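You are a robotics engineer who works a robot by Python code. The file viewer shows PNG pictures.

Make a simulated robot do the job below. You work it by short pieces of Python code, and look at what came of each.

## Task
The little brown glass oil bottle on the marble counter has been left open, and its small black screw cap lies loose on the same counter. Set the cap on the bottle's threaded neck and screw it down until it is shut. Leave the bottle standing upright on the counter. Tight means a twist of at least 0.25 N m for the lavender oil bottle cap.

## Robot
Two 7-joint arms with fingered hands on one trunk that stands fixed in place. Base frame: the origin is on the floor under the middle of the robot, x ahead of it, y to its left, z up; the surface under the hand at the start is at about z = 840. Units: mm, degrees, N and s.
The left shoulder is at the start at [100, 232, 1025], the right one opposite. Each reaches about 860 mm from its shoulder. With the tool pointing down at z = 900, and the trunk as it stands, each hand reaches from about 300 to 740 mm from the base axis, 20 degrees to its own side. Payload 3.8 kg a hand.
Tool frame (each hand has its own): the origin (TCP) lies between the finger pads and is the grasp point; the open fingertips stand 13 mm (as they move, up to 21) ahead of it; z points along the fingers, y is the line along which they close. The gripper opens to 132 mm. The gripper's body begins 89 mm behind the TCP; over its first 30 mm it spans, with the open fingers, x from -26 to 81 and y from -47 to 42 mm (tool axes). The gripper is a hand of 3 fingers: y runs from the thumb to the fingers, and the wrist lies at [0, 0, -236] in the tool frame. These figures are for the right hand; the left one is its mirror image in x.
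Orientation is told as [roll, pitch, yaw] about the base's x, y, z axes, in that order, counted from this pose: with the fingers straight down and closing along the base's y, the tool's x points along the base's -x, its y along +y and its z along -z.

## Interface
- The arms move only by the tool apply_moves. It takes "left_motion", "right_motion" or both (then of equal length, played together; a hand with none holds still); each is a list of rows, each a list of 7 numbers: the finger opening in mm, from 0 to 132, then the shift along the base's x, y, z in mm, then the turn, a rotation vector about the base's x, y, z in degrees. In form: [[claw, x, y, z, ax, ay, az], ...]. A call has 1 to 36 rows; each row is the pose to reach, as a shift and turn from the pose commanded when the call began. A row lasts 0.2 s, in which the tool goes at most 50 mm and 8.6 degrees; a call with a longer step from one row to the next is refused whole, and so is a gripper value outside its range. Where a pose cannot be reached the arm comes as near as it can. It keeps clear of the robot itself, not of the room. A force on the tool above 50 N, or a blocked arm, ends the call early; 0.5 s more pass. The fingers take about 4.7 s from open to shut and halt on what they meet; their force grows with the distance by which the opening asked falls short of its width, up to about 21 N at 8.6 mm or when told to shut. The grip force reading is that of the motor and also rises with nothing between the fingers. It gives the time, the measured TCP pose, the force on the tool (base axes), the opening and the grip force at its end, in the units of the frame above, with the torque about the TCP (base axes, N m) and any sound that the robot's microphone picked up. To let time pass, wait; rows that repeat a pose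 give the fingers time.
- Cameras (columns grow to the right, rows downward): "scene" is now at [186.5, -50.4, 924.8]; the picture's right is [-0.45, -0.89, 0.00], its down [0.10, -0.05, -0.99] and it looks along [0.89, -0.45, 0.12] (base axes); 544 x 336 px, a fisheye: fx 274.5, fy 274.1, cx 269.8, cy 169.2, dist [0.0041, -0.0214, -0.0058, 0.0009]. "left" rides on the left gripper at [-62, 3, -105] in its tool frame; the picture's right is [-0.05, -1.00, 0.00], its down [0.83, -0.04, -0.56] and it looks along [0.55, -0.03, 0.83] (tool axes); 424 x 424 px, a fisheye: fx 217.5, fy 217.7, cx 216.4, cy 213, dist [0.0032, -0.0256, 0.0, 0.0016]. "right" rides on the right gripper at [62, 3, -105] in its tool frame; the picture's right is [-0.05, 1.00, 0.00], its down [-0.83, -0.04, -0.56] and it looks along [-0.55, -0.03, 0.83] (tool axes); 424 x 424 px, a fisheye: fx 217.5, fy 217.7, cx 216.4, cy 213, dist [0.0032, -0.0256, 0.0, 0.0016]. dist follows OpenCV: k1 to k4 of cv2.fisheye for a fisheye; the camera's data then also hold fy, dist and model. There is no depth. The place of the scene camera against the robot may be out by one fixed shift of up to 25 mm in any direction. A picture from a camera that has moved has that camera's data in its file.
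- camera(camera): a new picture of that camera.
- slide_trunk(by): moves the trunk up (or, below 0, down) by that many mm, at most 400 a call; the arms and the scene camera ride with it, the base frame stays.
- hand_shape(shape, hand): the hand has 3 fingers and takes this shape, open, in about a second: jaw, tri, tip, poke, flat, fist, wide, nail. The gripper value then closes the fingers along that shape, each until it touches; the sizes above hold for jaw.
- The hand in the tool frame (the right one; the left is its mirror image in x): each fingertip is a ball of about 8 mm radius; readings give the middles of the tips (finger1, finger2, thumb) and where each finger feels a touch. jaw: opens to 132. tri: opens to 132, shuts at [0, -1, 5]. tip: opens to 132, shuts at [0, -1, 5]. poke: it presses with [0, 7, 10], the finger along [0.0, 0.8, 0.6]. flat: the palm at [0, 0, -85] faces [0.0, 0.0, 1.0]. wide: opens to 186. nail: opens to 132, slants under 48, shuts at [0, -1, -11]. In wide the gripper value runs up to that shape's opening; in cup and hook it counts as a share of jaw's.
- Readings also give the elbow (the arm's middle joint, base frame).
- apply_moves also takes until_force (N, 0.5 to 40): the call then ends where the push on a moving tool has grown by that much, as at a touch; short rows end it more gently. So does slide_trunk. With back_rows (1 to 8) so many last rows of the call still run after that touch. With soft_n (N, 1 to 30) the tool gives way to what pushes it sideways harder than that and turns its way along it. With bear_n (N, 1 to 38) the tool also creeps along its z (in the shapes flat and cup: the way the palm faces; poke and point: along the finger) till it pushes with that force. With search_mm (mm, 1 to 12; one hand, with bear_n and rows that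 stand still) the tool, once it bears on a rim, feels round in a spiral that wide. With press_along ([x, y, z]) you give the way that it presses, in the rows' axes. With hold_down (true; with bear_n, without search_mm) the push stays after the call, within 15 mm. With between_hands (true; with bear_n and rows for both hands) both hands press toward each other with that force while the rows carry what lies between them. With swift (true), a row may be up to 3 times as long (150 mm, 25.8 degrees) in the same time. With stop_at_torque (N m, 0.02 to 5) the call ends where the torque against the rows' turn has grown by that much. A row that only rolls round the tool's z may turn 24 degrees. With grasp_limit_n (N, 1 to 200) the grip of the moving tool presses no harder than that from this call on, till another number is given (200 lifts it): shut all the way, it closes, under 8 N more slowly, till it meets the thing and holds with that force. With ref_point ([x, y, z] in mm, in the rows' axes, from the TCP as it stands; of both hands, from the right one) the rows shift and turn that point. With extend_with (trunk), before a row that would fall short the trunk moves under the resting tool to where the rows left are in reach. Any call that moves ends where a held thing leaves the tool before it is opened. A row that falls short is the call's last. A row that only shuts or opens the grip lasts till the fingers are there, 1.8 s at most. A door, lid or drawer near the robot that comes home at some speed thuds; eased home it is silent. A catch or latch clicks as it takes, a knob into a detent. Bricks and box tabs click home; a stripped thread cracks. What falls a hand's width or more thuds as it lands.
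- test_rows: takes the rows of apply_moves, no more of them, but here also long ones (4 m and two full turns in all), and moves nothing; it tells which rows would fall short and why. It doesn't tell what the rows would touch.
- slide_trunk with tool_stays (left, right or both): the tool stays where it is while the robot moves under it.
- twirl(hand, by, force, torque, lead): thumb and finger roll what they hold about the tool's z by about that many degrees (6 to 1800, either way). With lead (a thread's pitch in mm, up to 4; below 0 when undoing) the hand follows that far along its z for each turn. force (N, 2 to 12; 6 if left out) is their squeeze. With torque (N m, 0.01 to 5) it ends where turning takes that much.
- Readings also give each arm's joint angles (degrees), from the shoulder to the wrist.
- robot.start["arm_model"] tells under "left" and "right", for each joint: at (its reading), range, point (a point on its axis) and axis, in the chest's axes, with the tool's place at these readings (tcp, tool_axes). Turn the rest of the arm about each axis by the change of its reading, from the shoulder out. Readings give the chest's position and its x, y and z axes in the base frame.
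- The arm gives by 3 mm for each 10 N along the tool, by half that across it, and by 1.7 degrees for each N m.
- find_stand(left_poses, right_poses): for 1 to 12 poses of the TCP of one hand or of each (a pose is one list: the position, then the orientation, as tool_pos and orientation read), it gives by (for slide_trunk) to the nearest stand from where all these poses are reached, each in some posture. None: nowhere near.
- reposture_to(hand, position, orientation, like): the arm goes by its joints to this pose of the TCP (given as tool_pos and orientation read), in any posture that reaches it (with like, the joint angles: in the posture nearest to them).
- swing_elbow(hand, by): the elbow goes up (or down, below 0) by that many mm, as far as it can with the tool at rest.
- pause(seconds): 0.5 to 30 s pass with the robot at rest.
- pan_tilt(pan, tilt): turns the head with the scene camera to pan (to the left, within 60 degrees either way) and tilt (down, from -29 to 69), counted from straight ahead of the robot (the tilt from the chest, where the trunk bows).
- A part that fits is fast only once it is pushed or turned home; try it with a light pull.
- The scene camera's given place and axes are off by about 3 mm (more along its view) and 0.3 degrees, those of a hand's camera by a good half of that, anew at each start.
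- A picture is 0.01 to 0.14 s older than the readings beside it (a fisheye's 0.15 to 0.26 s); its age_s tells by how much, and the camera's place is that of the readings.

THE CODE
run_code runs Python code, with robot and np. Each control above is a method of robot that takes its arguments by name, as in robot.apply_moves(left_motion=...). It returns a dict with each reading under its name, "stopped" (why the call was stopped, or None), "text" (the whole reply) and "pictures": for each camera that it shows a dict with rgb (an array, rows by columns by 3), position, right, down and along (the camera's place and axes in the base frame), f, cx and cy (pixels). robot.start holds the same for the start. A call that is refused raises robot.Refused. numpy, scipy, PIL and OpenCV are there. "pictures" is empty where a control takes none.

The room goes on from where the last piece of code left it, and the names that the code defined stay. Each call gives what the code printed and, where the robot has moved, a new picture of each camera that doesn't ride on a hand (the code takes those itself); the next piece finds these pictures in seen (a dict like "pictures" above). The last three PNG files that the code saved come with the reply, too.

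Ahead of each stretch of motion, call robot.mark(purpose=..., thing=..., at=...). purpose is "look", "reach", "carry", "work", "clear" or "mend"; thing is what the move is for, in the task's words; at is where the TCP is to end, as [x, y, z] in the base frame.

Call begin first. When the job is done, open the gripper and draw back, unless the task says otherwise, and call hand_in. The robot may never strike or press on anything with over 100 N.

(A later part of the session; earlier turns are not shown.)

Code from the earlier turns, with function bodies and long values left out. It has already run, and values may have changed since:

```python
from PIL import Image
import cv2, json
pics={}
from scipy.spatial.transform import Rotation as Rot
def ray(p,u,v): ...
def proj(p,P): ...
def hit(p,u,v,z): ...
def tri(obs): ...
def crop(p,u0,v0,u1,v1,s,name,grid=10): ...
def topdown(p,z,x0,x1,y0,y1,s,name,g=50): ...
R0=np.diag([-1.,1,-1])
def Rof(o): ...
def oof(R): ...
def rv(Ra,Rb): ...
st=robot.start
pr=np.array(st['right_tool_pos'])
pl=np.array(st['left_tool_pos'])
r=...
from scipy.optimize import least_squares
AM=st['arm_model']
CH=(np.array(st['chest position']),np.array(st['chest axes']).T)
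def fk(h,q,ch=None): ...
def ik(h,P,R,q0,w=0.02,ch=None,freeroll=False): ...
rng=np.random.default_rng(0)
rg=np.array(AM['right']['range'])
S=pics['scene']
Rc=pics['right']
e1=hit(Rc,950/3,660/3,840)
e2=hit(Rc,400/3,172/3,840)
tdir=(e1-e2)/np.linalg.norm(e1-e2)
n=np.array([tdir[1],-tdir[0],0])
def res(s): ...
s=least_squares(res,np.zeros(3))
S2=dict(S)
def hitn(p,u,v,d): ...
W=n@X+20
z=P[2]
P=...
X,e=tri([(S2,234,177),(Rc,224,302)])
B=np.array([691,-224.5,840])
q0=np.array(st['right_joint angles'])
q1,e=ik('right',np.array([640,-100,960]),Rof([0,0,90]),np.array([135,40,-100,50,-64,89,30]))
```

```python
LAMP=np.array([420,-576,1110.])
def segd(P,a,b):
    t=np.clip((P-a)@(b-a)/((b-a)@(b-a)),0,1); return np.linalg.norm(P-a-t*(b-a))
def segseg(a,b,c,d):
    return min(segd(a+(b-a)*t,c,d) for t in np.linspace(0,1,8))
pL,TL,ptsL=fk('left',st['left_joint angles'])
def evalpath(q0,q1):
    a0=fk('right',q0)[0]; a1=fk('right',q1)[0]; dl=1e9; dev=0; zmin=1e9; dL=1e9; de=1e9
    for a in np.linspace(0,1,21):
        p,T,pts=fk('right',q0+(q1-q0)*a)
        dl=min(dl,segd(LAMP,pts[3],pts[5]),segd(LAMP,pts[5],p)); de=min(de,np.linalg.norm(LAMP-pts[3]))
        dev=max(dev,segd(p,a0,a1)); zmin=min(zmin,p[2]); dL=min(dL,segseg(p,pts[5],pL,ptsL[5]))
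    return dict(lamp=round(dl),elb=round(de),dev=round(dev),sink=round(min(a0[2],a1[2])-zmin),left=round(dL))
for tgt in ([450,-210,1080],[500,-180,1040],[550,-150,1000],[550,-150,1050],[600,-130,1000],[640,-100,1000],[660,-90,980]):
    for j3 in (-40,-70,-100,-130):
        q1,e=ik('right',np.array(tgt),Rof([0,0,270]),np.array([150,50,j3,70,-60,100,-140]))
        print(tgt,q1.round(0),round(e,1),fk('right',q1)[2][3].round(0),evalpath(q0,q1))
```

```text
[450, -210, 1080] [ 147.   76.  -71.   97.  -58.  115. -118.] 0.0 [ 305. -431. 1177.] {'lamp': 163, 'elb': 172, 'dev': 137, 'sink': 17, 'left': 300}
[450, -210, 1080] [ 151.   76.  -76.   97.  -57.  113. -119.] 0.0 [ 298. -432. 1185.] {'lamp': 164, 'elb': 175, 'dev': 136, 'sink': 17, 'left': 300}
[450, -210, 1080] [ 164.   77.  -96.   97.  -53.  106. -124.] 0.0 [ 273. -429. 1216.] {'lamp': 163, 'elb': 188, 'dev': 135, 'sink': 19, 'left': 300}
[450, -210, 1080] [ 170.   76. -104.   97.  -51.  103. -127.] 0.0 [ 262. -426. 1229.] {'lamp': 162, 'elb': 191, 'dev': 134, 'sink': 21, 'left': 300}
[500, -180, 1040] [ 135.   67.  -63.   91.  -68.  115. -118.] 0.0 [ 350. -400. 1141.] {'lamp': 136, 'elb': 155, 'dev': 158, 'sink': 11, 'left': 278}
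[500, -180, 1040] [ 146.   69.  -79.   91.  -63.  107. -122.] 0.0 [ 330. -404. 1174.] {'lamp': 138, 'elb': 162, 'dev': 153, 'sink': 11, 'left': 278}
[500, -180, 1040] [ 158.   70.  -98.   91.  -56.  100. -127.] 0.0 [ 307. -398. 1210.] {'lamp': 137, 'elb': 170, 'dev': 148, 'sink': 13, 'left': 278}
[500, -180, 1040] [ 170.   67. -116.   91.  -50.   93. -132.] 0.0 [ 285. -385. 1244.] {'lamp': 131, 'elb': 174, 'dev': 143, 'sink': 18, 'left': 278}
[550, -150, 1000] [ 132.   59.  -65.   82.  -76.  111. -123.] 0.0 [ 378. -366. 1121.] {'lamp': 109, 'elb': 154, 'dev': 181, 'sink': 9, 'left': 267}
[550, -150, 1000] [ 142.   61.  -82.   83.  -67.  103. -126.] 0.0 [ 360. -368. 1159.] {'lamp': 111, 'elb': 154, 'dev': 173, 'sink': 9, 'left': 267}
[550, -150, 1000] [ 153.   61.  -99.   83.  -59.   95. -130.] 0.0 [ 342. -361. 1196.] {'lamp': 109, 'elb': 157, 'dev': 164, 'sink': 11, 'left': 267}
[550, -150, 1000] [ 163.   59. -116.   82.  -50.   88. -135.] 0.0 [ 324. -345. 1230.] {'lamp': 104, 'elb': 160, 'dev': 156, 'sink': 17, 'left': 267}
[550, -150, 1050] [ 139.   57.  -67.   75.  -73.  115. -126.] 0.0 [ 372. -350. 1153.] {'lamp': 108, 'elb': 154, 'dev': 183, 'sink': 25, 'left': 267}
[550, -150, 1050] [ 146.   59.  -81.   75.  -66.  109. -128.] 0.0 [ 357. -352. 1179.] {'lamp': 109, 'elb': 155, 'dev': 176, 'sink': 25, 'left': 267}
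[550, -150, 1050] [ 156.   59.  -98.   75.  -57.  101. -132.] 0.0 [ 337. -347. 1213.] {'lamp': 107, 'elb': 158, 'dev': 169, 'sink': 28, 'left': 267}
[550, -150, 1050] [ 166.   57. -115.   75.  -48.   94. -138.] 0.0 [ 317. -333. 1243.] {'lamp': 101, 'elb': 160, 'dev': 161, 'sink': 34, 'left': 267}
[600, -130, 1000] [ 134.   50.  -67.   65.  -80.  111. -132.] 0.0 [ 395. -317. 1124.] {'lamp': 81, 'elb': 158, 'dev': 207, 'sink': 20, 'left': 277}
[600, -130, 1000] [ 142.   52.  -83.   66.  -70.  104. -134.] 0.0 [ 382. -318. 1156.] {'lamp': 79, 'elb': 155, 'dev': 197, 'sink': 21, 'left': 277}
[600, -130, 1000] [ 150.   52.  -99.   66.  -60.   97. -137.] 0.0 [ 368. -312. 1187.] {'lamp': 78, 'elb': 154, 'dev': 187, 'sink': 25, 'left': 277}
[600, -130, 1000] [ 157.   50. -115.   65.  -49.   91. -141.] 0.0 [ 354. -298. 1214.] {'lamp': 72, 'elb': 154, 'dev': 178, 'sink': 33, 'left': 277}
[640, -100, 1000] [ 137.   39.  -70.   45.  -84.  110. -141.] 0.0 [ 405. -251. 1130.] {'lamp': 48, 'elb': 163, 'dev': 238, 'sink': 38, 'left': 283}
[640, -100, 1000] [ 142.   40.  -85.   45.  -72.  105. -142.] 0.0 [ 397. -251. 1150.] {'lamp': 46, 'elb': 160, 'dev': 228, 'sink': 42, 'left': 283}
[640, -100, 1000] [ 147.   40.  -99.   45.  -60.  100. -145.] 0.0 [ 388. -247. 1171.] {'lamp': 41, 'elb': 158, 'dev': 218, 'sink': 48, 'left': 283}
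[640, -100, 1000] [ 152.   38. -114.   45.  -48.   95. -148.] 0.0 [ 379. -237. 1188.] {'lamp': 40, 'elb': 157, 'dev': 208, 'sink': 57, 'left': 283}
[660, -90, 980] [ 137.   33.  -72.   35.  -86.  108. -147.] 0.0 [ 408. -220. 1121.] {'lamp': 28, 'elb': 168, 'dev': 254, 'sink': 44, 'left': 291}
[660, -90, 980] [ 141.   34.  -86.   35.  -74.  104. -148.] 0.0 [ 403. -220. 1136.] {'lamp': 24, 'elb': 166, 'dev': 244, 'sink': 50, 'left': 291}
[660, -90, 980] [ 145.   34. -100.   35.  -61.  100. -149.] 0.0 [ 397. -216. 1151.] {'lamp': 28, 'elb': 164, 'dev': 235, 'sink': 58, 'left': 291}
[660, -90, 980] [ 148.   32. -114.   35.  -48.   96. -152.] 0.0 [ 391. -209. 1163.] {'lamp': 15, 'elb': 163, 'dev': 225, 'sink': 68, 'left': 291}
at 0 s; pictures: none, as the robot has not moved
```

```python
def show(r,keys=None):
    print(r['text'])
q1,e=ik('right',np.array([460,-200,1070]),Rof([0,0,270]),np.array([155,70,-90,95,-55,105,-125])); print(q1,e,evalpath(q0,q1))
robot.mark(purpose='reach',thing='small black screw cap',at=[687,-73,855])
r=robot.reposture_to(hand='right',position=[460,-200,1070],orientation=[0,0,-90],like=[float(x) for x in q1])
show(r); last=r
pr=np.array(r['right_tool_pos'])
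rows=[[50,*(np.array(t)-pr),0,0,0] for t in ([600,-120,1000],[680,-76,930],[687,-73,900],[687,-73,853],[687,-73,900],[691,-200,945],[691,-224,935],[691,-224,905])]
print(robot.test_rows(right_motion=rows)['text'])
p=robot.camera(camera='right')['pictures']['right']; Rp=[Rc,p]
crop(p,0,0,424,424,3,'a.png',50)
```

```text
[ 158.02   75.17  -89.33   96.33  -55.41  106.84 -122.31] 0.0008781507750518215 {'lamp': 159, 'elb': 180, 'dev': 138, 'sink': 16, 'left': 291}
clock: 5.6
left_tool_pos: [430.5, 88.2, 1053.1]
left_orientation: [0.0, -0.1, -0.1]
left_wrist_force: [-0.2, -0.2, -0.3]
left_torque: [0.0, -0.03, -0.01]
left_width: 131.6
left_grasp_force: 0.1
left_shape: jaw
left_fingertips: [[-12.6, 74.2, 5.4], [12.4, 73.5, 5.3], [-0.2, -75.5, 3.7]]
left_joint angles: [137.3, 56.4, -56.2, 99.2, -62.4, 115.1, -6.5]
left_elbow: [374.3, 348.2, 1152.2]
right_tool_pos: [459.5, -200.1, 1069.9]
right_orientation: [-0.1, 0.0, -90.0]
right_wrist_force: [0.5, 0.7, -0.6]
right_torque: [0.02, 0.01, -0.01]
right_width: 131.9
right_grasp_force: 0.2
right_shape: jaw
right_fingertips: [[11.8, 74.7, 5.3], [-11.6, 74.3, 4.9], [-0.8, -74.9, 3.9]]
right_joint angles: [153.7, 75.0, -83.5, 96.6, -56.9, 108.8, -120.7]
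right_elbow: [299.3, -423.5, 1193.7]
trunk travel left (down, up): [-313.0, 169.0]
chest position: [52.9, 0.1, 1012.7]
chest axes: [[0.8506, -0.0001, -0.5258], [0.0, 1.0, -0.0001], [0.5258, 0.0001, 0.8506]]
head pan, tilt: [-26.9, -6.7]
every row is in reach
right fingertips at the last pose, as now bent (base frame): [[766.0, -212.0, 900.0], [765.0, -236.0, 900.0], [616.0, -224.0, 901.0]]
at 6 s; pictures: scene, a.png
```

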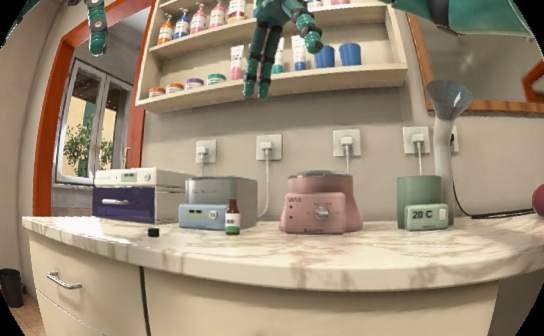

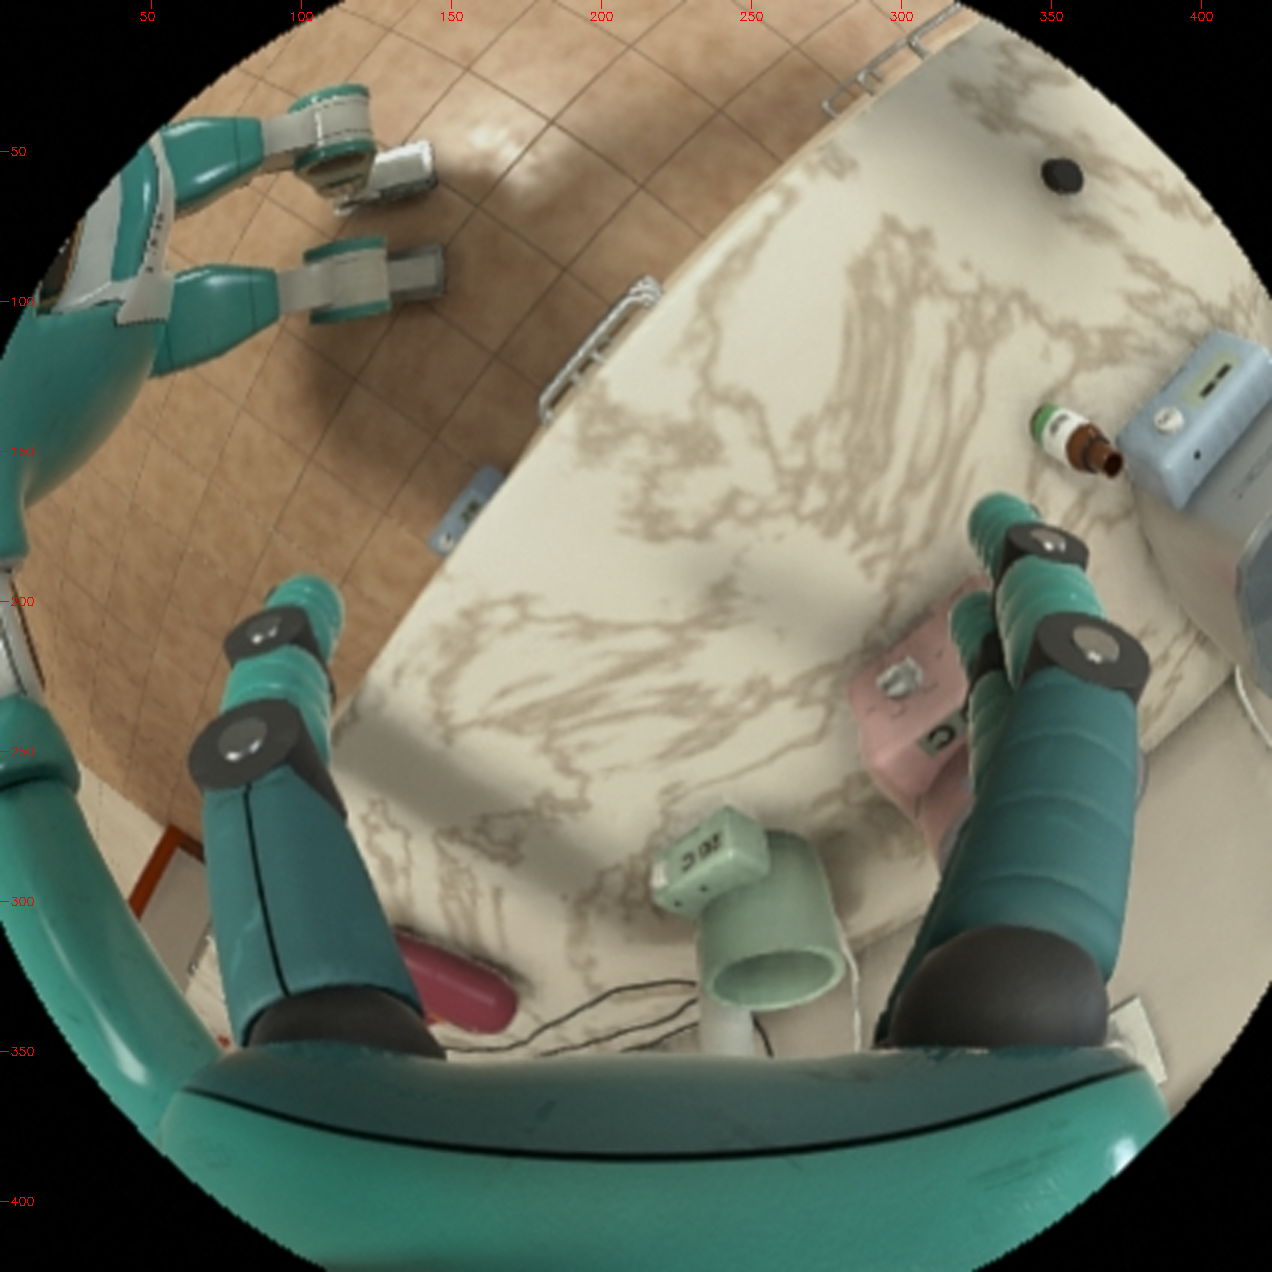

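```python
p=Rp[1]
crop(p,335,40,385,170,9,'a.png')
print(tri([(Rc,293.7,245.8),(p,353.8,58.3)]),hit(p,353.8,58.3,847))
print(tri([(Rc,241.3,266.5),(p,370.5,154)]),hit(p,370.5,154,908))
def ease(n):
    t=np.arange(1,n+1)/n; return (1-np.cos(np.pi*t))/2
def pose(r,h): return np.array(r[h+'_tool_pos']),Rof(r[h+'_orientation'])
def rows_to(r,h,P,R,w,n,via=None,w0=None):
    p0,Ra=pose(r,h); v=rv(Ra,R); P=np.array(P,float); out=[]
    for a in ease(n):
        x=p0+(P-p0)*a if via is None else (1-a)**2*p0+2*a*(1-a)*np.array(via)+a*a*P
        out.append([float(w if w0 is None else w0+(w-w0)*a),*map(float,x-p0),*map(float,v*a)])
    return out
RL=Rof([0,-75,-50]); dL=RL[:,2]
BT=np.array([691,-224.5,865])
Lpre=BT-200*dL; print(Lpre)
lm=rows_to(last,'left',Lpre,RL,54,18)
rm=rows_to(last,'right',[685,-74,915],Rof([0,0,-90]),46,18,via=[640,-100,1020])
print(robot.test_rows(left_motion=lm,right_motion=rm)['text'])
q=np.array(last['left_joint angles'])
for P in (Lpre,BT):
    q,e=ik('left',P,RL,q); print(q,e,fk('left',q)[2][3:].round(0))
```

```text
(array([690.77, -69.54, 841.73]), [np.float64(1.2943506426294322), np.float64(1.2943506426293794)]) [686.06 -69.81 847.  ]
(array([ 700.53, -223.48,  897.15]), [np.float64(0.19361196843944714), np.float64(0.19361196843933834)]) [ 690.99 -220.    908.  ]
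[566.82 -76.51 916.76]
every row is in reach
left fingertips at the last pose, as now bent (base frame): [[628.0, -34.0, 927.0], [624.0, -30.0, 904.0], [512.0, -127.0, 916.0]]
right fingertips at the last pose, as now bent (base frame): [[760.0, -62.0, 910.0], [760.0, -86.0, 910.0], [611.0, -74.0, 911.0]]
[  92.25   52.89  -55.92  122.22 -155.84   44.14  -33.48] 0.03266894791131636 [[372. 389. 928.]
 [407. 297. 940.]
 [420.  98. 978.]
 [454.  58. 964.]]
[ 103.87   23.6   -64.85   72.49 -154.85   25.36  -41.21] 0.0137965613075417 [[411. 218. 924.]
 [471. 139. 918.]
 [544. -50. 926.]
 [578. -90. 912.]]
at 6 s; pictures: scene, a.png
```

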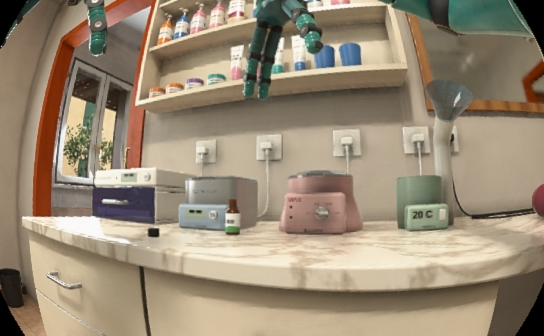

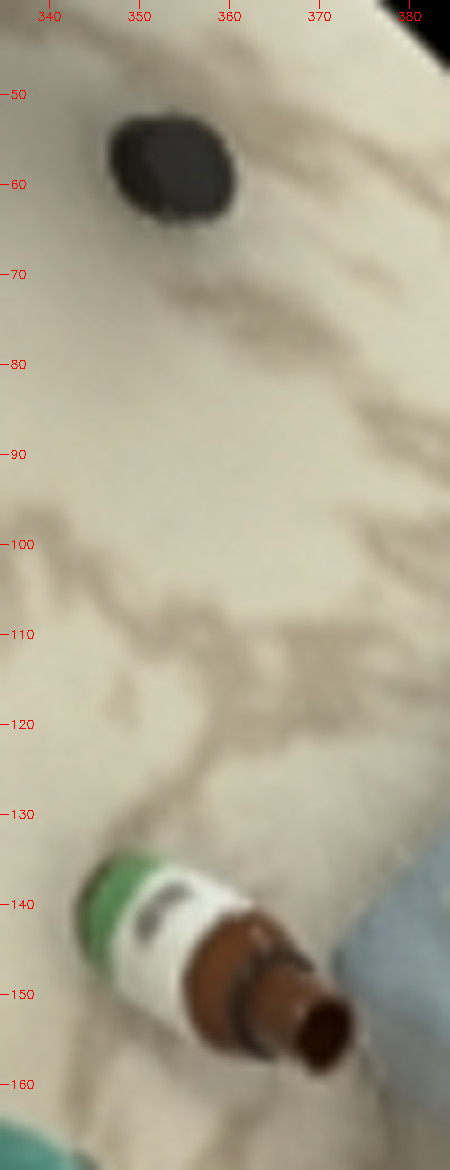

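```python
Lpre=BT-240*dL
lm=rows_to(last,'left',Lpre,RL,54,18)
rm=rows_to(last,'right',[686,-72,905],Rof([0,0,-90]),46,18,via=[660,-110,1020])
t=robot.test_rows(left_motion=lm,right_motion=rm); print(t['text'])
if 'every row' in t['text']:
    robot.mark(purpose='reach',thing='small black screw cap',at=[687,-72,855])
    r=robot.apply_moves(left_motion=lm,right_motion=rm); show(r); last=r
    def cam(c): return robot.camera(camera=c)['pictures'][c]
    Rp.append(cam('right')); Lp=[cam('left')]; Sp=[S,cam('scene')]
    crop(Rp[-1],0,0,424,424,3,'a.png',50); crop(Lp[-1],0,0,424,424,3,'b.png',50)
```

```text
every row is in reach
left fingertips at the last pose, as now bent (base frame): [[604.0, -5.0, 937.0], [600.0, 0.0, 914.0], [487.0, -97.0, 926.0]]
right fingertips at the last pose, as now bent (base frame): [[761.0, -60.0, 900.0], [761.0, -84.0, 900.0], [612.0, -72.0, 901.0]]
clock: 9.6
left_tool_pos: [542.2, -45.3, 926.9]
left_orientation: [-0.4, -74.7, -49.6]
left_wrist_force: [-0.6, 0.1, 0.2]
left_torque: [-0.01, 0.05, 0.0]
left_width: 53.2
left_grasp_force: 0.1
left_shape: jaw
left_fingertips: [[-11.7, 34.9, 5.0], [12.6, 34.7, 4.6], [-0.3, -35.4, 4.5]]
left_joint angles: [95.0, 61.8, -59.5, 130.0, -156.8, 43.4, -25.9]
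left_elbow: [359.7, 426.5, 960.5]
right_tool_pos: [687.3, -73.9, 904.5]
right_orientation: [0.0, 0.1, -90.1]
right_wrist_force: [-0.3, 0.2, -1.3]
right_torque: [0.0, 0.01, 0.01]
right_width: 45.3
right_grasp_force: 0.1
right_shape: jaw
right_fingertips: [[11.5, 31.5, 5.3], [-11.7, 30.7, 5.2], [-0.2, -31.5, 3.7]]
right_joint angles: [135.0, 25.3, -90.0, 23.1, -72.6, 97.5, -153.0]
right_elbow: [414.4, -180.9, 1094.5]
left joints allow a turn about the tool's z of: [160.0, -280.0]
right joints allow a turn about the tool's z of: [330.0, -20.0]
trunk travel left (down, up): [-313.0, 169.0]
chest position: [52.9, -0.1, 1012.3]
chest axes: [[0.8504, 0.0001, -0.5262], [0.0, 1.0, 0.0001], [0.5262, 0.0, 0.8504]]
head pan, tilt: [-26.9, -6.7]
at 10 s; pictures: scene, a.png, b.png
```

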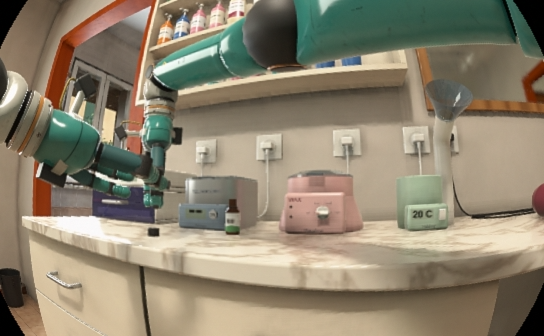

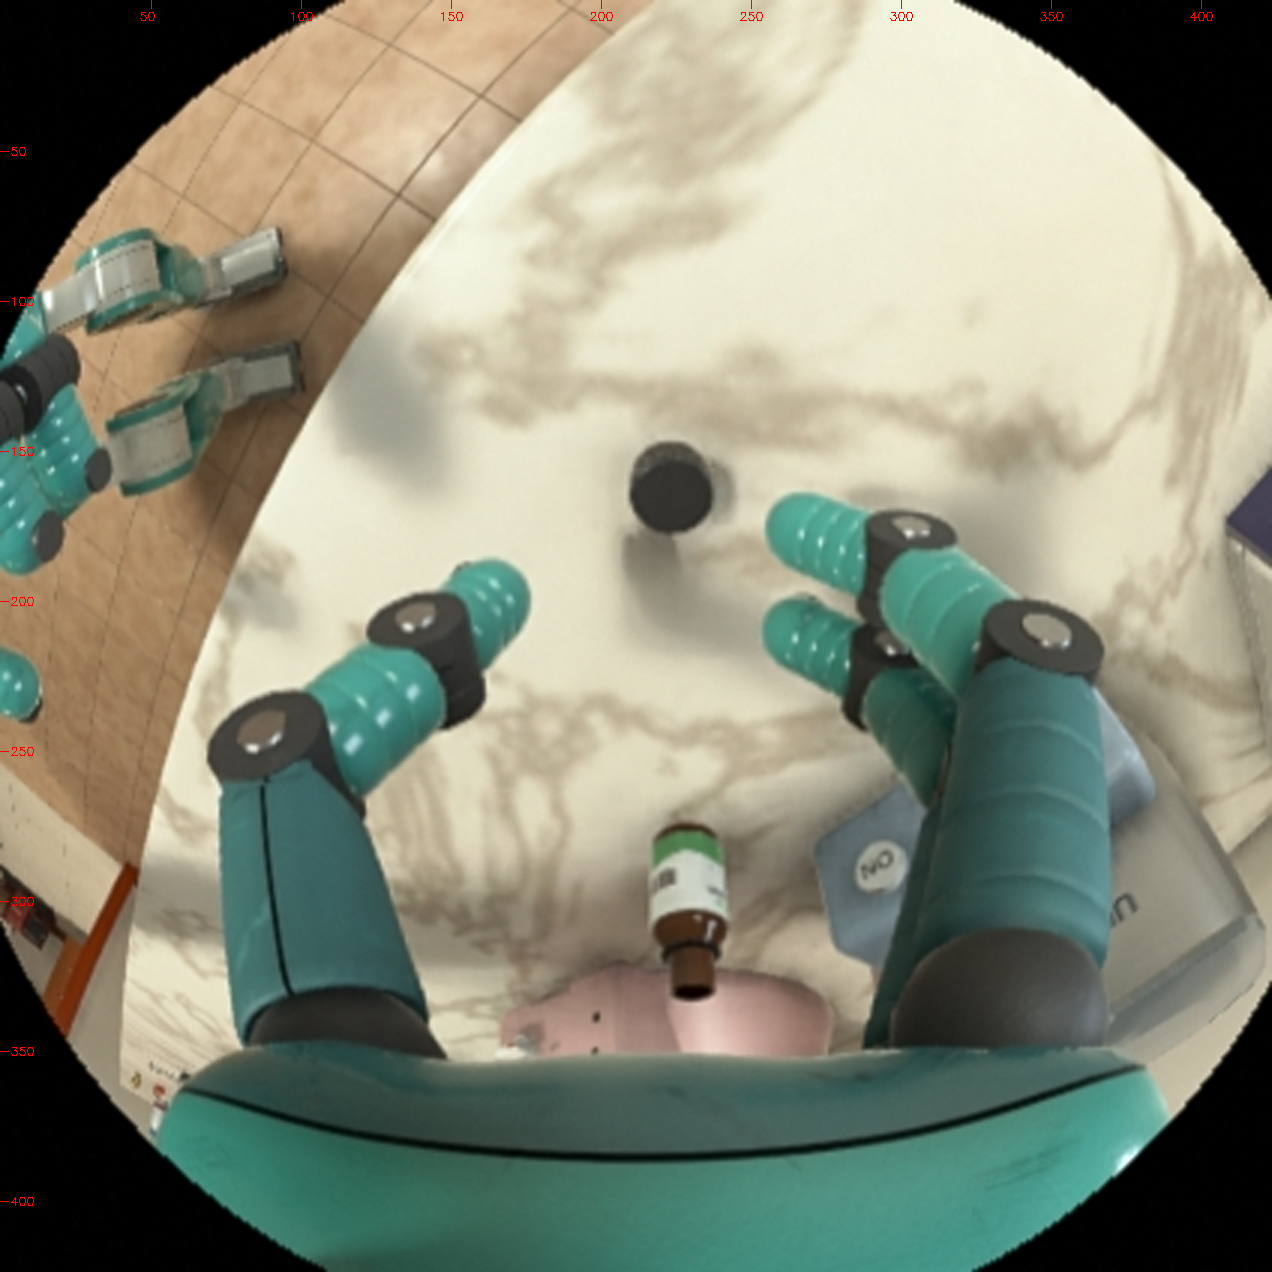

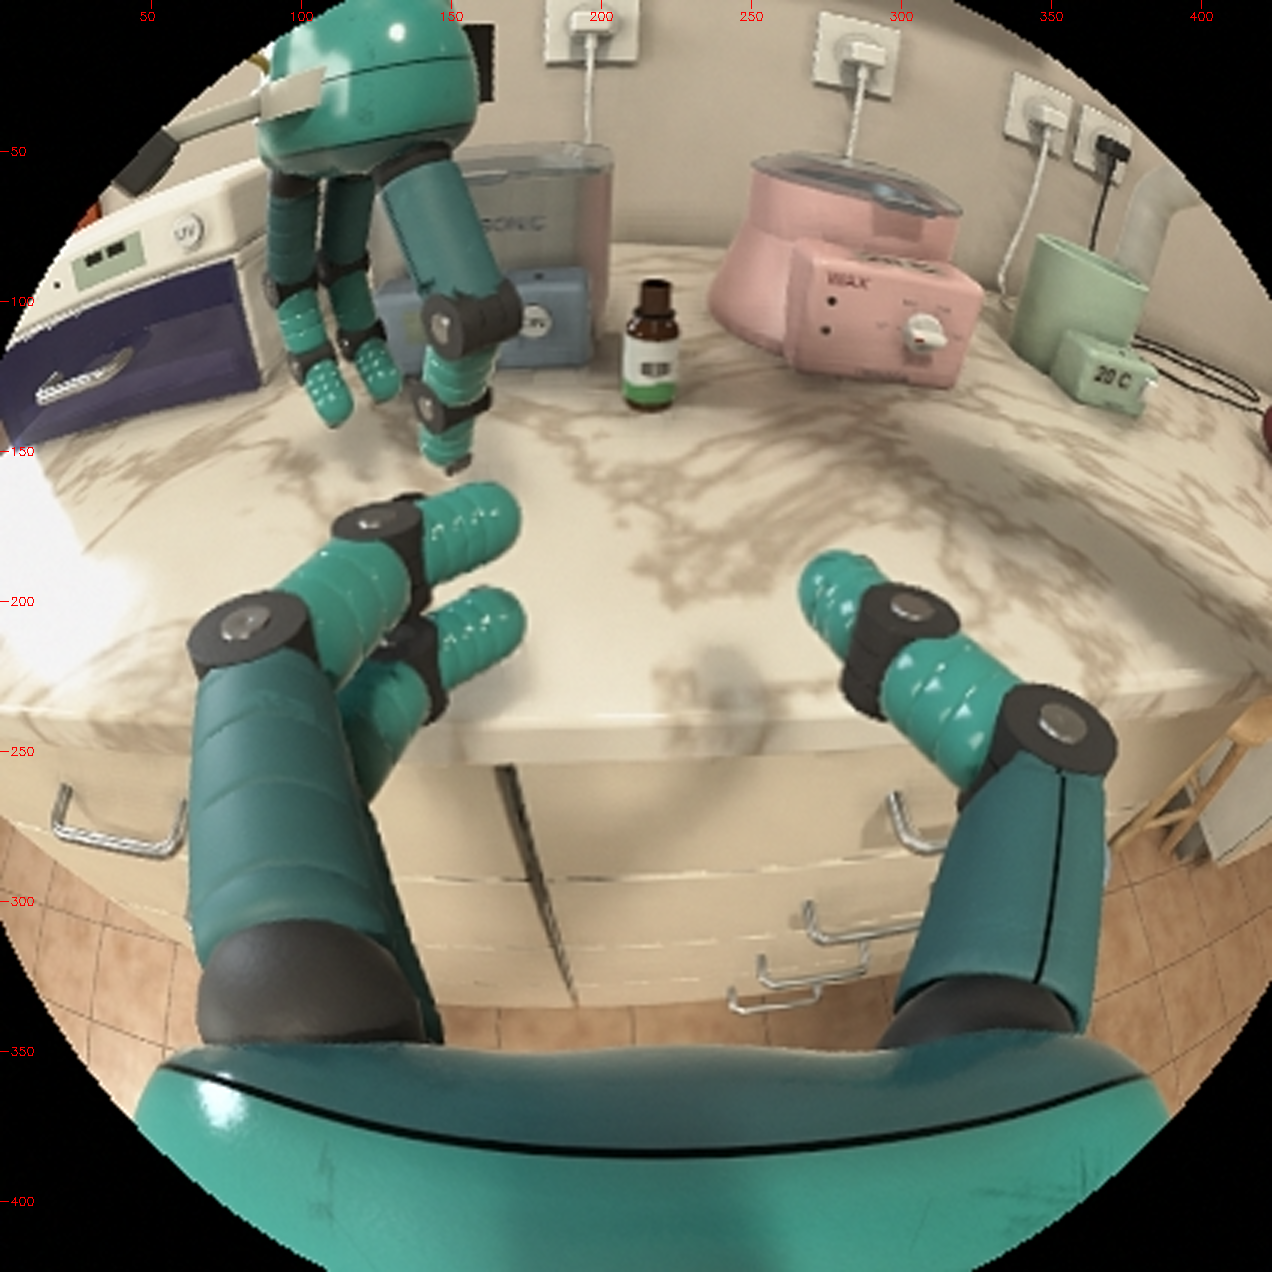

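```python
def avgcam(c,n=4):
    ps=[cam(c) for i in range(n)]; p=dict(ps[-1]); p['rgb']=np.mean([q['rgb'] for q in ps],0).round().astype(np.uint8); return p
def circ(C,r,ax=(0,0,1),n=48):
    ax=np.array(ax,float); ax/=np.linalg.norm(ax); a=np.cross(ax,[1,0.01,0.02]); a/=np.linalg.norm(a); b=np.cross(ax,a)
    t=np.linspace(0,2*np.pi,n)[:,None]; return np.array(C)+r*(np.cos(t)*a+np.sin(t)*b)
def tips(r,h):
    P,R=pose(r,h); return P+np.array(r[h+'_fingertips'])@R.T
def tipc(p,r,hs=('left','right')): return [circ(t,8,t-p['position']) for h in hs for t in tips(r,h)]
def over(p,box,s,curves,name=None,grid=10):
    im=crop(p,*box,s,None,grid)
    for c in curves:
        uv=(proj(p,c)-np.array(box[:2])+.5)*s-.5
        cv2.polylines(im,[np.round(uv*16).astype(np.int32)],False,(255,0,255),1,cv2.LINE_AA,4)
    if name: Image.fromarray(im).save(name)
    return im
def hcat(ims,name):
    H=max(i.shape[0] for i in ims); Image.fromarray(np.hstack([np.pad(i,((0,H-i.shape[0]),(0,4),(0,0))) for i in ims])).save(name)
r2=last
p=Rp[-1]; l=Lp[-1]
print('top',tri([(p,230.3,330.3),(l,218.5,94.3)]), tri([(p,230.3,330.3),(l,218.5,94.3),(Rc,241.3,266.5),(Rp[1],370.5,154)]))
print('cap',tri([(Rc,293.7,245.8),(Rp[1],353.8,58.3),(p,223.3,162)]))
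over(p,(135,135,300,235),8,tipc(p,last),'a.png')
hcat([over(p,(205,265,255,340),11,[]),over(l,(195,85,240,145),14,[])],'b.png')
over(l,(90,105,305,230),6,tipc(l,last),'c.png')
```

```text
top (array([ 692.48, -223.34,  911.18]), [np.float64(0.6738265433210028), np.float64(0.6738265433208659)]) (array([ 691.14, -222.69,  909.57]), [np.float64(1.7343751115298296), np.float64(2.608767255116211), np.float64(3.433431413194239), np.float64(3.0872297401334508)])
cap (array([690.22, -71.05, 843.78]), [np.float64(0.16953169889544065), np.float64(2.6174373557728106), np.float64(2.612929052952708)])
at 10 s; pictures: a.png, b.png, c.png
```

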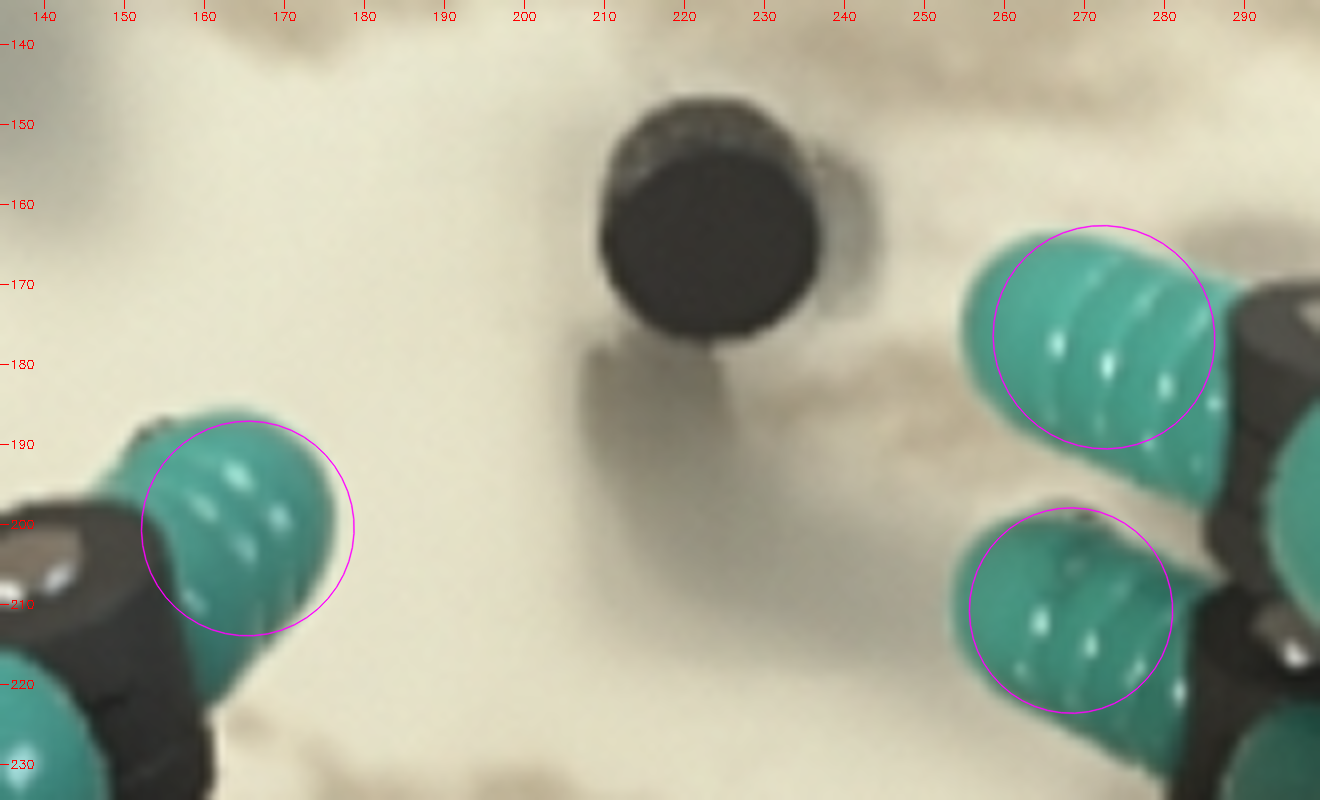

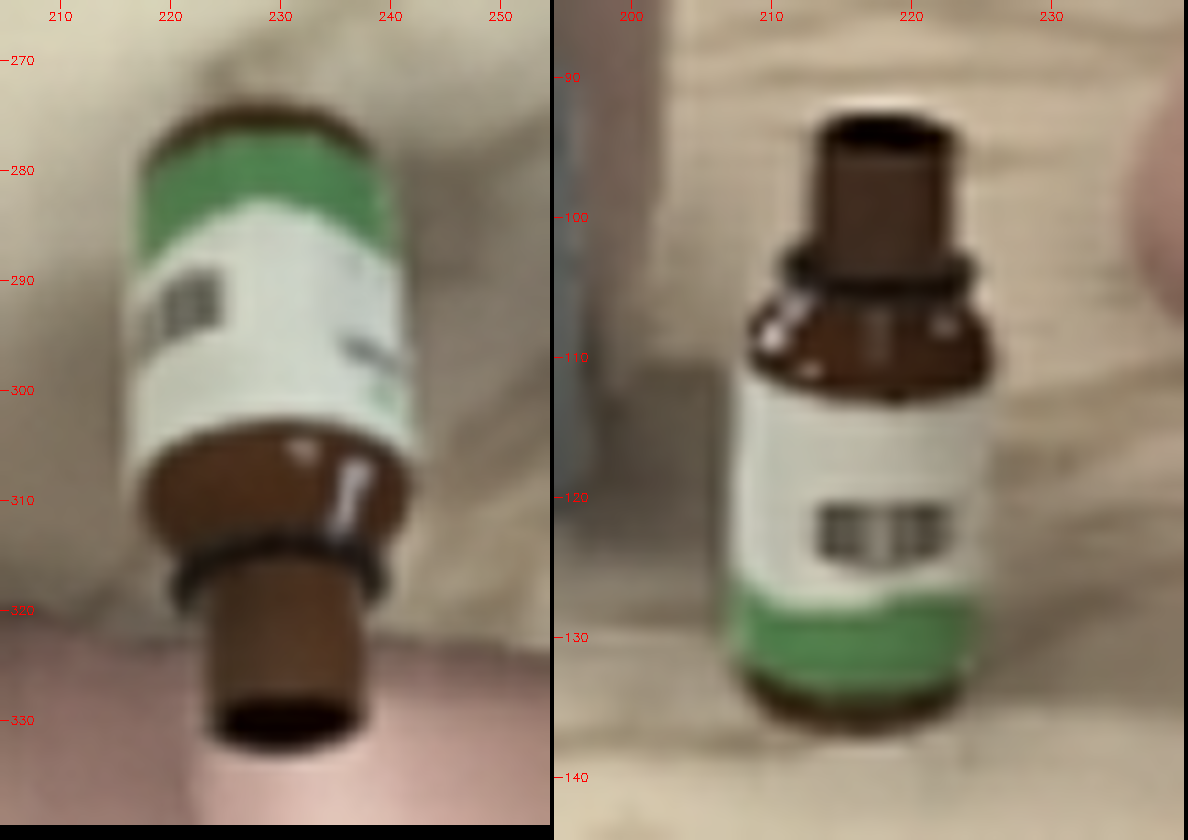

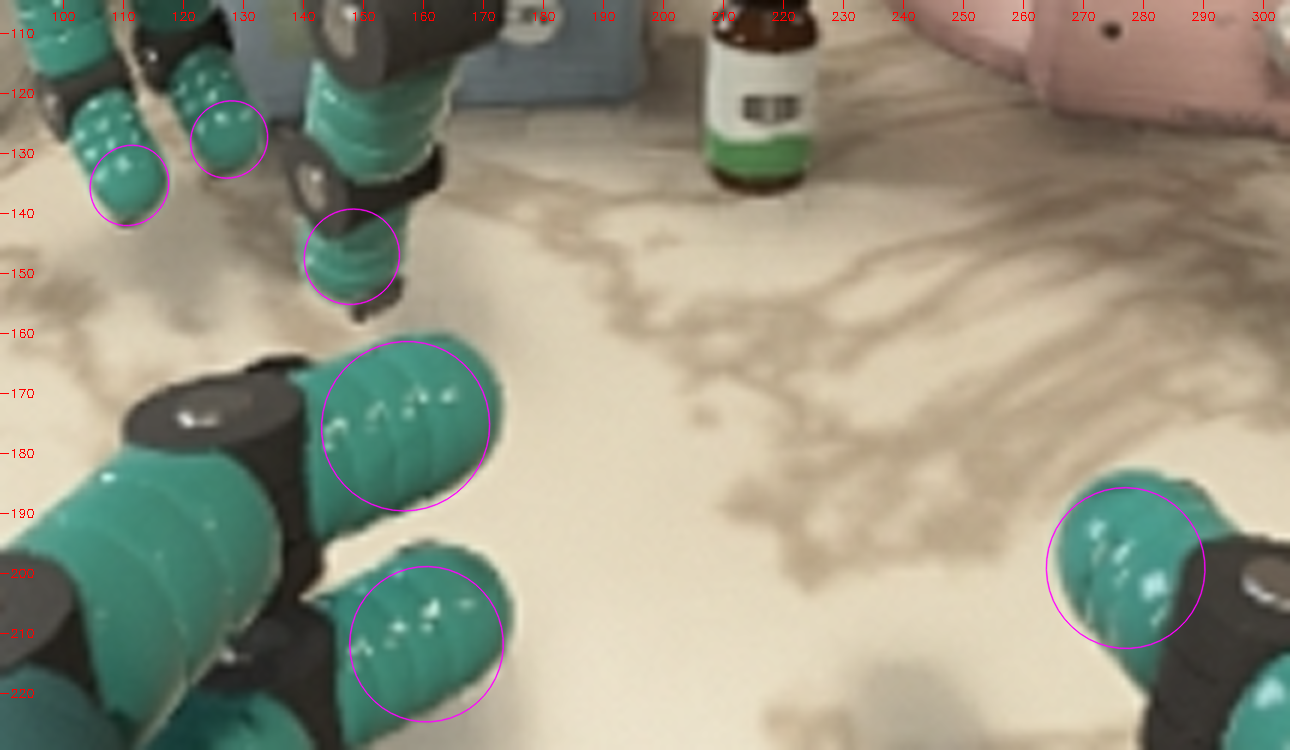

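```python
def rect(p,C,half,z=840,s=1.0):
    g=np.arange(-half,half+.1,1/s); Y,X=np.meshgrid(C[1]+g,C[0]+g)
    uv=proj(p,np.stack([X,Y,np.full_like(X,z)],-1)).astype(np.float32)
    im=cv2.remap(p['rgb'],uv[...,0],uv[...,1],cv2.INTER_CUBIC).astype(np.float32)
    ok=((im[...,0]>im[...,1]-6)&(im[...,0]<im[...,1]+28)&(im.mean(2)>90)).all()
    g=np.log(im.mean(2)+1); g=cv2.GaussianBlur(g,(0,0),1.5)-cv2.GaussianBlur(g,(0,0),7)
    return g,ok
def match(pa,pb,C):
    a,oa=rect(pa,C,22); b,ob=rect(pb,C,32)
    if not(oa and ob) or a.std()<0.015: return None
    m=cv2.matchTemplate(b,a,cv2.TM_CCOEFF_NORMED); i,j=np.unravel_index(m.argmax(),m.shape)
    if m[i,j]<0.8 or min(i,j)==0 or max(i,j)==m.shape[0]-1: return None
    di=(m[i-1,j]-m[i+1,j])/(2*(m[i-1,j]-2*m[i,j]+m[i+1,j])); dj=(m[i,j-1]-m[i,j+1])/(2*(m[i,j-1]-2*m[i,j]+m[i,j+1]))
    return proj(pa,[C[0],C[1],840]),proj(pb,[C[0]+i+di-10,C[1]+j+dj-10,840])
views=[('right',Rp[0]),('right',Rp[1]),('right',Rp[2]),('left',Lp[0]),('left',pics['left'])]
M=[]
for x in range(300,800,30):
    for y in range(-500,100,30):
        if n@[x,y,0]<480: continue
        for a in range(len(views)):
            for b in range(a+1,len(views)):
                m=match(views[a][1],views[b][1],(x,y))
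                if m: M.append((a,b,*m))
from collections import Counter
print(Counter((m[0],m[1]) for m in M))
def corr(p,c):
    A=np.array([p['right'],p['down'],p['along']]).T; B=A@Rot.from_rotvec(c[3:6],degrees=True).as_matrix()
    q=dict(p); q['position']=p['position']+A@c[:3]; q['right'],q['down'],q['along']=B.T; return q
def resid(x):
    cc={'right':x[:6],'left':x[6:12],'scene':x[12:18]}; z=x[18]; cap=x[19:21]; hc=x[21]; bt=x[22:24]; hb=x[24]
    V=[corr(corr(p,cc[h]),x[25+6*i:31+6*i]) for i,(h,p) in enumerate(views)]; Sc=corr(S,cc['scene']); out=[]
    for a,b,ua,ub in M[::2]: out+=list((hit(V[a],*ua,z)-hit(V[b],*ub,z))[:2]/2.0)
    for t,uv in zip(tips(r2,'right'),[(268.6,176.3),(266,210.8),(163,199.3)]): out+=list((proj(V[2],t)-uv)/1.0)
    for t,uv in zip(tips(r2,'left'),[(159,174),(162,208.5),(278.5,196.5)]): out+=list((proj(V[3],t)-uv)/1.0)
    for v,uv in ((V[0],(293.7,245.8)),(V[1],(353.6,58.2)),(Sc,(153.2,231.7))): out+=list((proj(v,[*cap,z+hc/2])-uv)/.4)
    out+=list((proj(V[2],[*cap,z+hc])-(223.2,165))/.4)
    for v,uv in ((V[0],(241.3,266.7)),(V[1],(370.6,154.6)),(V[2],(230.5,330.7)),(V[3],(218.3,94.1)),(Sc,(232.2,198.4))): out+=list((proj(v,[*bt,z+hb])-uv)/.4)
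    out+=list((proj(Sc,[*bt,z])-(232.2,233.3))/.5)
    out+=[(hc-14.5)/.7]
    out+=list(x[:3]/1.7)+list(x[3:6]/.2)+list(x[6:9]/1.7)+list(x[9:12]/.2)+list(x[12:15]/15)+list(x[15:18]/.3)
    out+=list(x[25:]/np.tile([.5,.5,.5,.1,.1,.1],len(views)))
    return np.array(out)
x0=np.zeros(25+6*len(views)); x0[18:25]=[840,690,-71,14.5,692,-223,68]
sol=least_squares(resid,x0,loss='soft_l1'); X=sol.x
print(X[:6],X[6:12],X[12:18],X[18:25],X[25:].reshape(-1,6),sep='\n'); print(np.sqrt(np.mean(sol.fun**2)))
print(np.sqrt(np.diag(np.linalg.inv(sol.jac.T@sol.jac)))[18:25])
CC={'right':X[:6],'left':X[6:12],'scene':X[12:18]}
```

```text
Counter({(0, 1): 91, (0, 3): 65, (1, 3): 59, (0, 4): 34, (1, 4): 34, (3, 4): 17, (2, 3): 11, (0, 2): 11, (1, 2): 8, (2, 4): 2})
[ 1.86  0.97 -0.96  0.07 -0.13  0.16]
[-0.53  1.15  0.24  0.01 -0.03 -0.04]
[-1.55 18.14 -3.61 -0.12  0.02  0.11]
[ 840.33  693.12  -71.74   14.31  694.1  -224.3    70.23]
[[ 0.07  0.45 -0.03 -0.34 -0.02 -0.  ]
 [-0.06  0.07 -0.27  0.1  -0.02  0.73]
 [ 0.11 -0.45  0.21  0.05  0.01 -0.09]
 [-0.08  0.14 -0.1   0.    0.    0.04]
 [ 0.04 -0.05  0.12 -0.   -0.01 -0.05]]
0.5047128856679809
[0.68 0.48 0.57 0.66 0.57 0.78 0.54]
at 10 s; pictures: none, as the robot has not moved
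```

```python
def brief(r,hs=('left','right')):
    print('stopped:',r['stopped'])
    skip=('shape','elbow','chest axes','trunk travel','head pan')
    for ln in r['text'].split('\n'):
        if any(k in ln for k in skip): continue
        if any(ln.startswith(h) for h in('left','right') if h not in hs): continue
        print(ln)
RR=Rof([0,0,-90])
robot.mark(purpose='reach',thing='small black screw cap',at=[691,-72,855])
rm=rows_to(last,'right',[691.3,-72.2,857.5],RR,34,7,via=[691.3,-72.2,885])
r=robot.apply_moves(right_motion=rm); brief(r,['right']); last=r
p=corr(avgcam('right'),CC['right']); l=corr(avgcam('left'),CC['left']); sc=corr(avgcam('scene'),CC['scene'])
CAP=np.array([693.1,-71.7,840.3]); cv=[circ(CAP,10.45),circ(CAP+[0,0,14.3],10.45)]
over(p,(155,150,290,240),8,tipc(p,last)+cv,'a.png')
hcat([over(l,(120,125,185,185),10,tipc(l,last)+cv),over(sc,(130,205,180,245),12,tipc(sc,last)+cv)],'b.png')
```

```text
stopped: None
clock: 11.3
right_tool_pos: [691.1, -70.5, 857.4]
right_orientation: [0.0, 0.0, -90.1]
right_wrist_force: [0.0, 0.1, 0.0]
right_torque: [-0.02, 0.02, 0.01]
right_width: 34.6
right_grasp_force: 0.0
right_fingertips: [[11.1, 25.6, 4.3], [-11.6, 25.9, 5.3], [-0.4, -26.2, 3.6]]
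right_joint angles: [131.0, 25.9, -90.2, 26.8, -73.5, 92.9, -151.1]
right joints allow a turn about the tool's z of: [320.0, -20.0]
chest position: [52.9, -0.0, 1012.3]
at 11 s; pictures: scene, a.png, b.png
```

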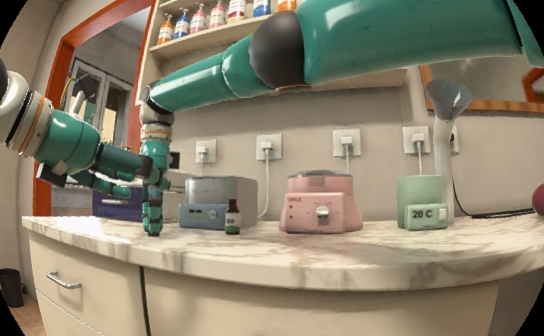

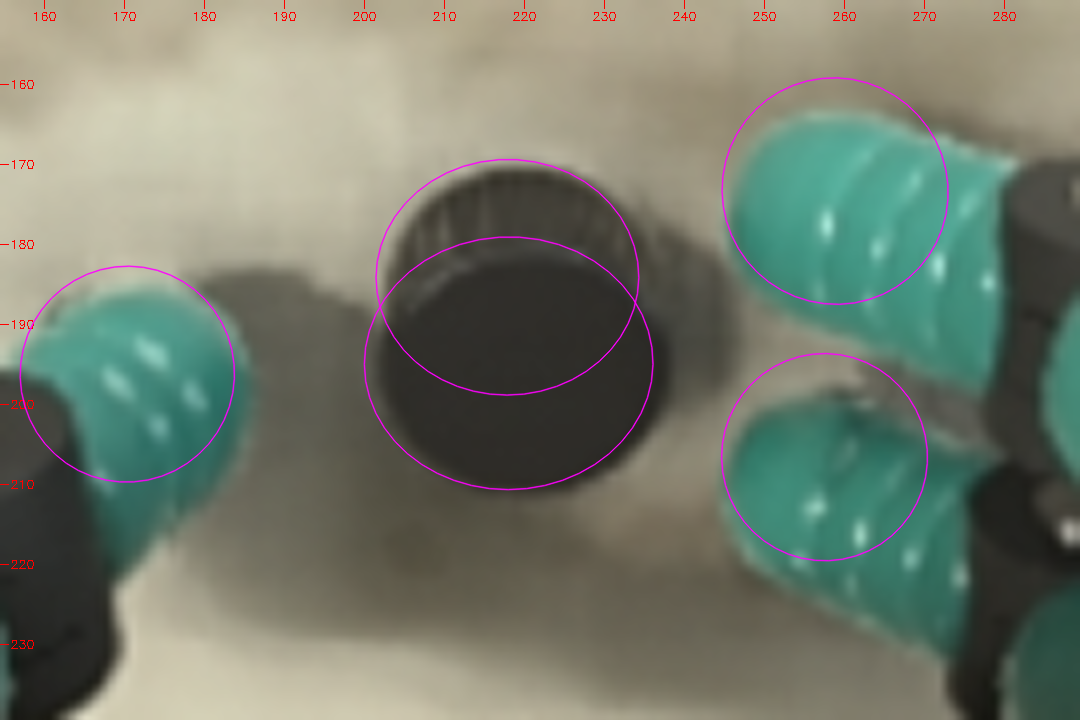

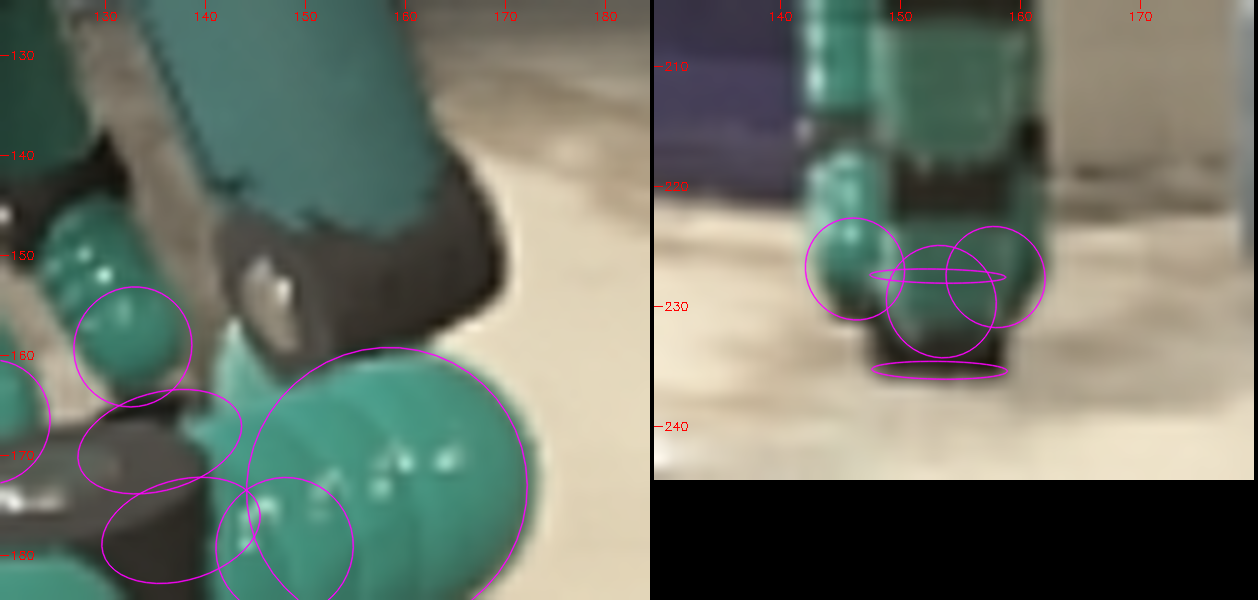

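```python
r=robot.apply_moves(right_motion=[[34,0.2,0,-1.8,0,0,0],[30,0.3,0,-3.2,0,0,0],[24,0.3,0,-3.2,0,0,0],[0,0.3,0,-3.2,0,0,0]],grasp_limit_n=10)
brief(r,['right']); last=r
p=corr(avgcam('right'),CC['right']); l=corr(avgcam('left'),CC['left']); sc=corr(avgcam('scene'),CC['scene'])
over(p,(155,150,290,240),8,tipc(p,last)+cv,'a.png')
hcat([over(l,(120,125,185,185),10,[]),over(sc,(130,205,180,245),12,[])],'b.png')
pg=p; rg_=r
```

```text
stopped: None
clock: 13.6
right_tool_pos: [690.3, -70.2, 855.8]
right_orientation: [0.0, 0.1, -90.1]
right_wrist_force: [0.2, -1.2, -0.7]
right_mean force: [-0.19, -0.29, 0.18]
right_torque: [-0.02, -0.02, 0.01]
right_width: 13.3
right_grasp_force: 9.7
right_fingertips: [[13.2, 15.6, 4.4], [-12.3, 14.9, 5.4], [0.0, -14.4, 4.5]]
right_touch: [[6.8, 10.9, 3.6], [-7.7, 11.2, 4.7], [-0.3, -8.3, 3.3]]
right_joint angles: [130.8, 26.1, -90.2, 27.4, -73.5, 92.5, -150.8]
right joints allow a turn about the tool's z of: [320.0, -20.0]
chest position: [52.9, -0.0, 1012.3]
at 14 s; pictures: scene, a.png, b.png
```

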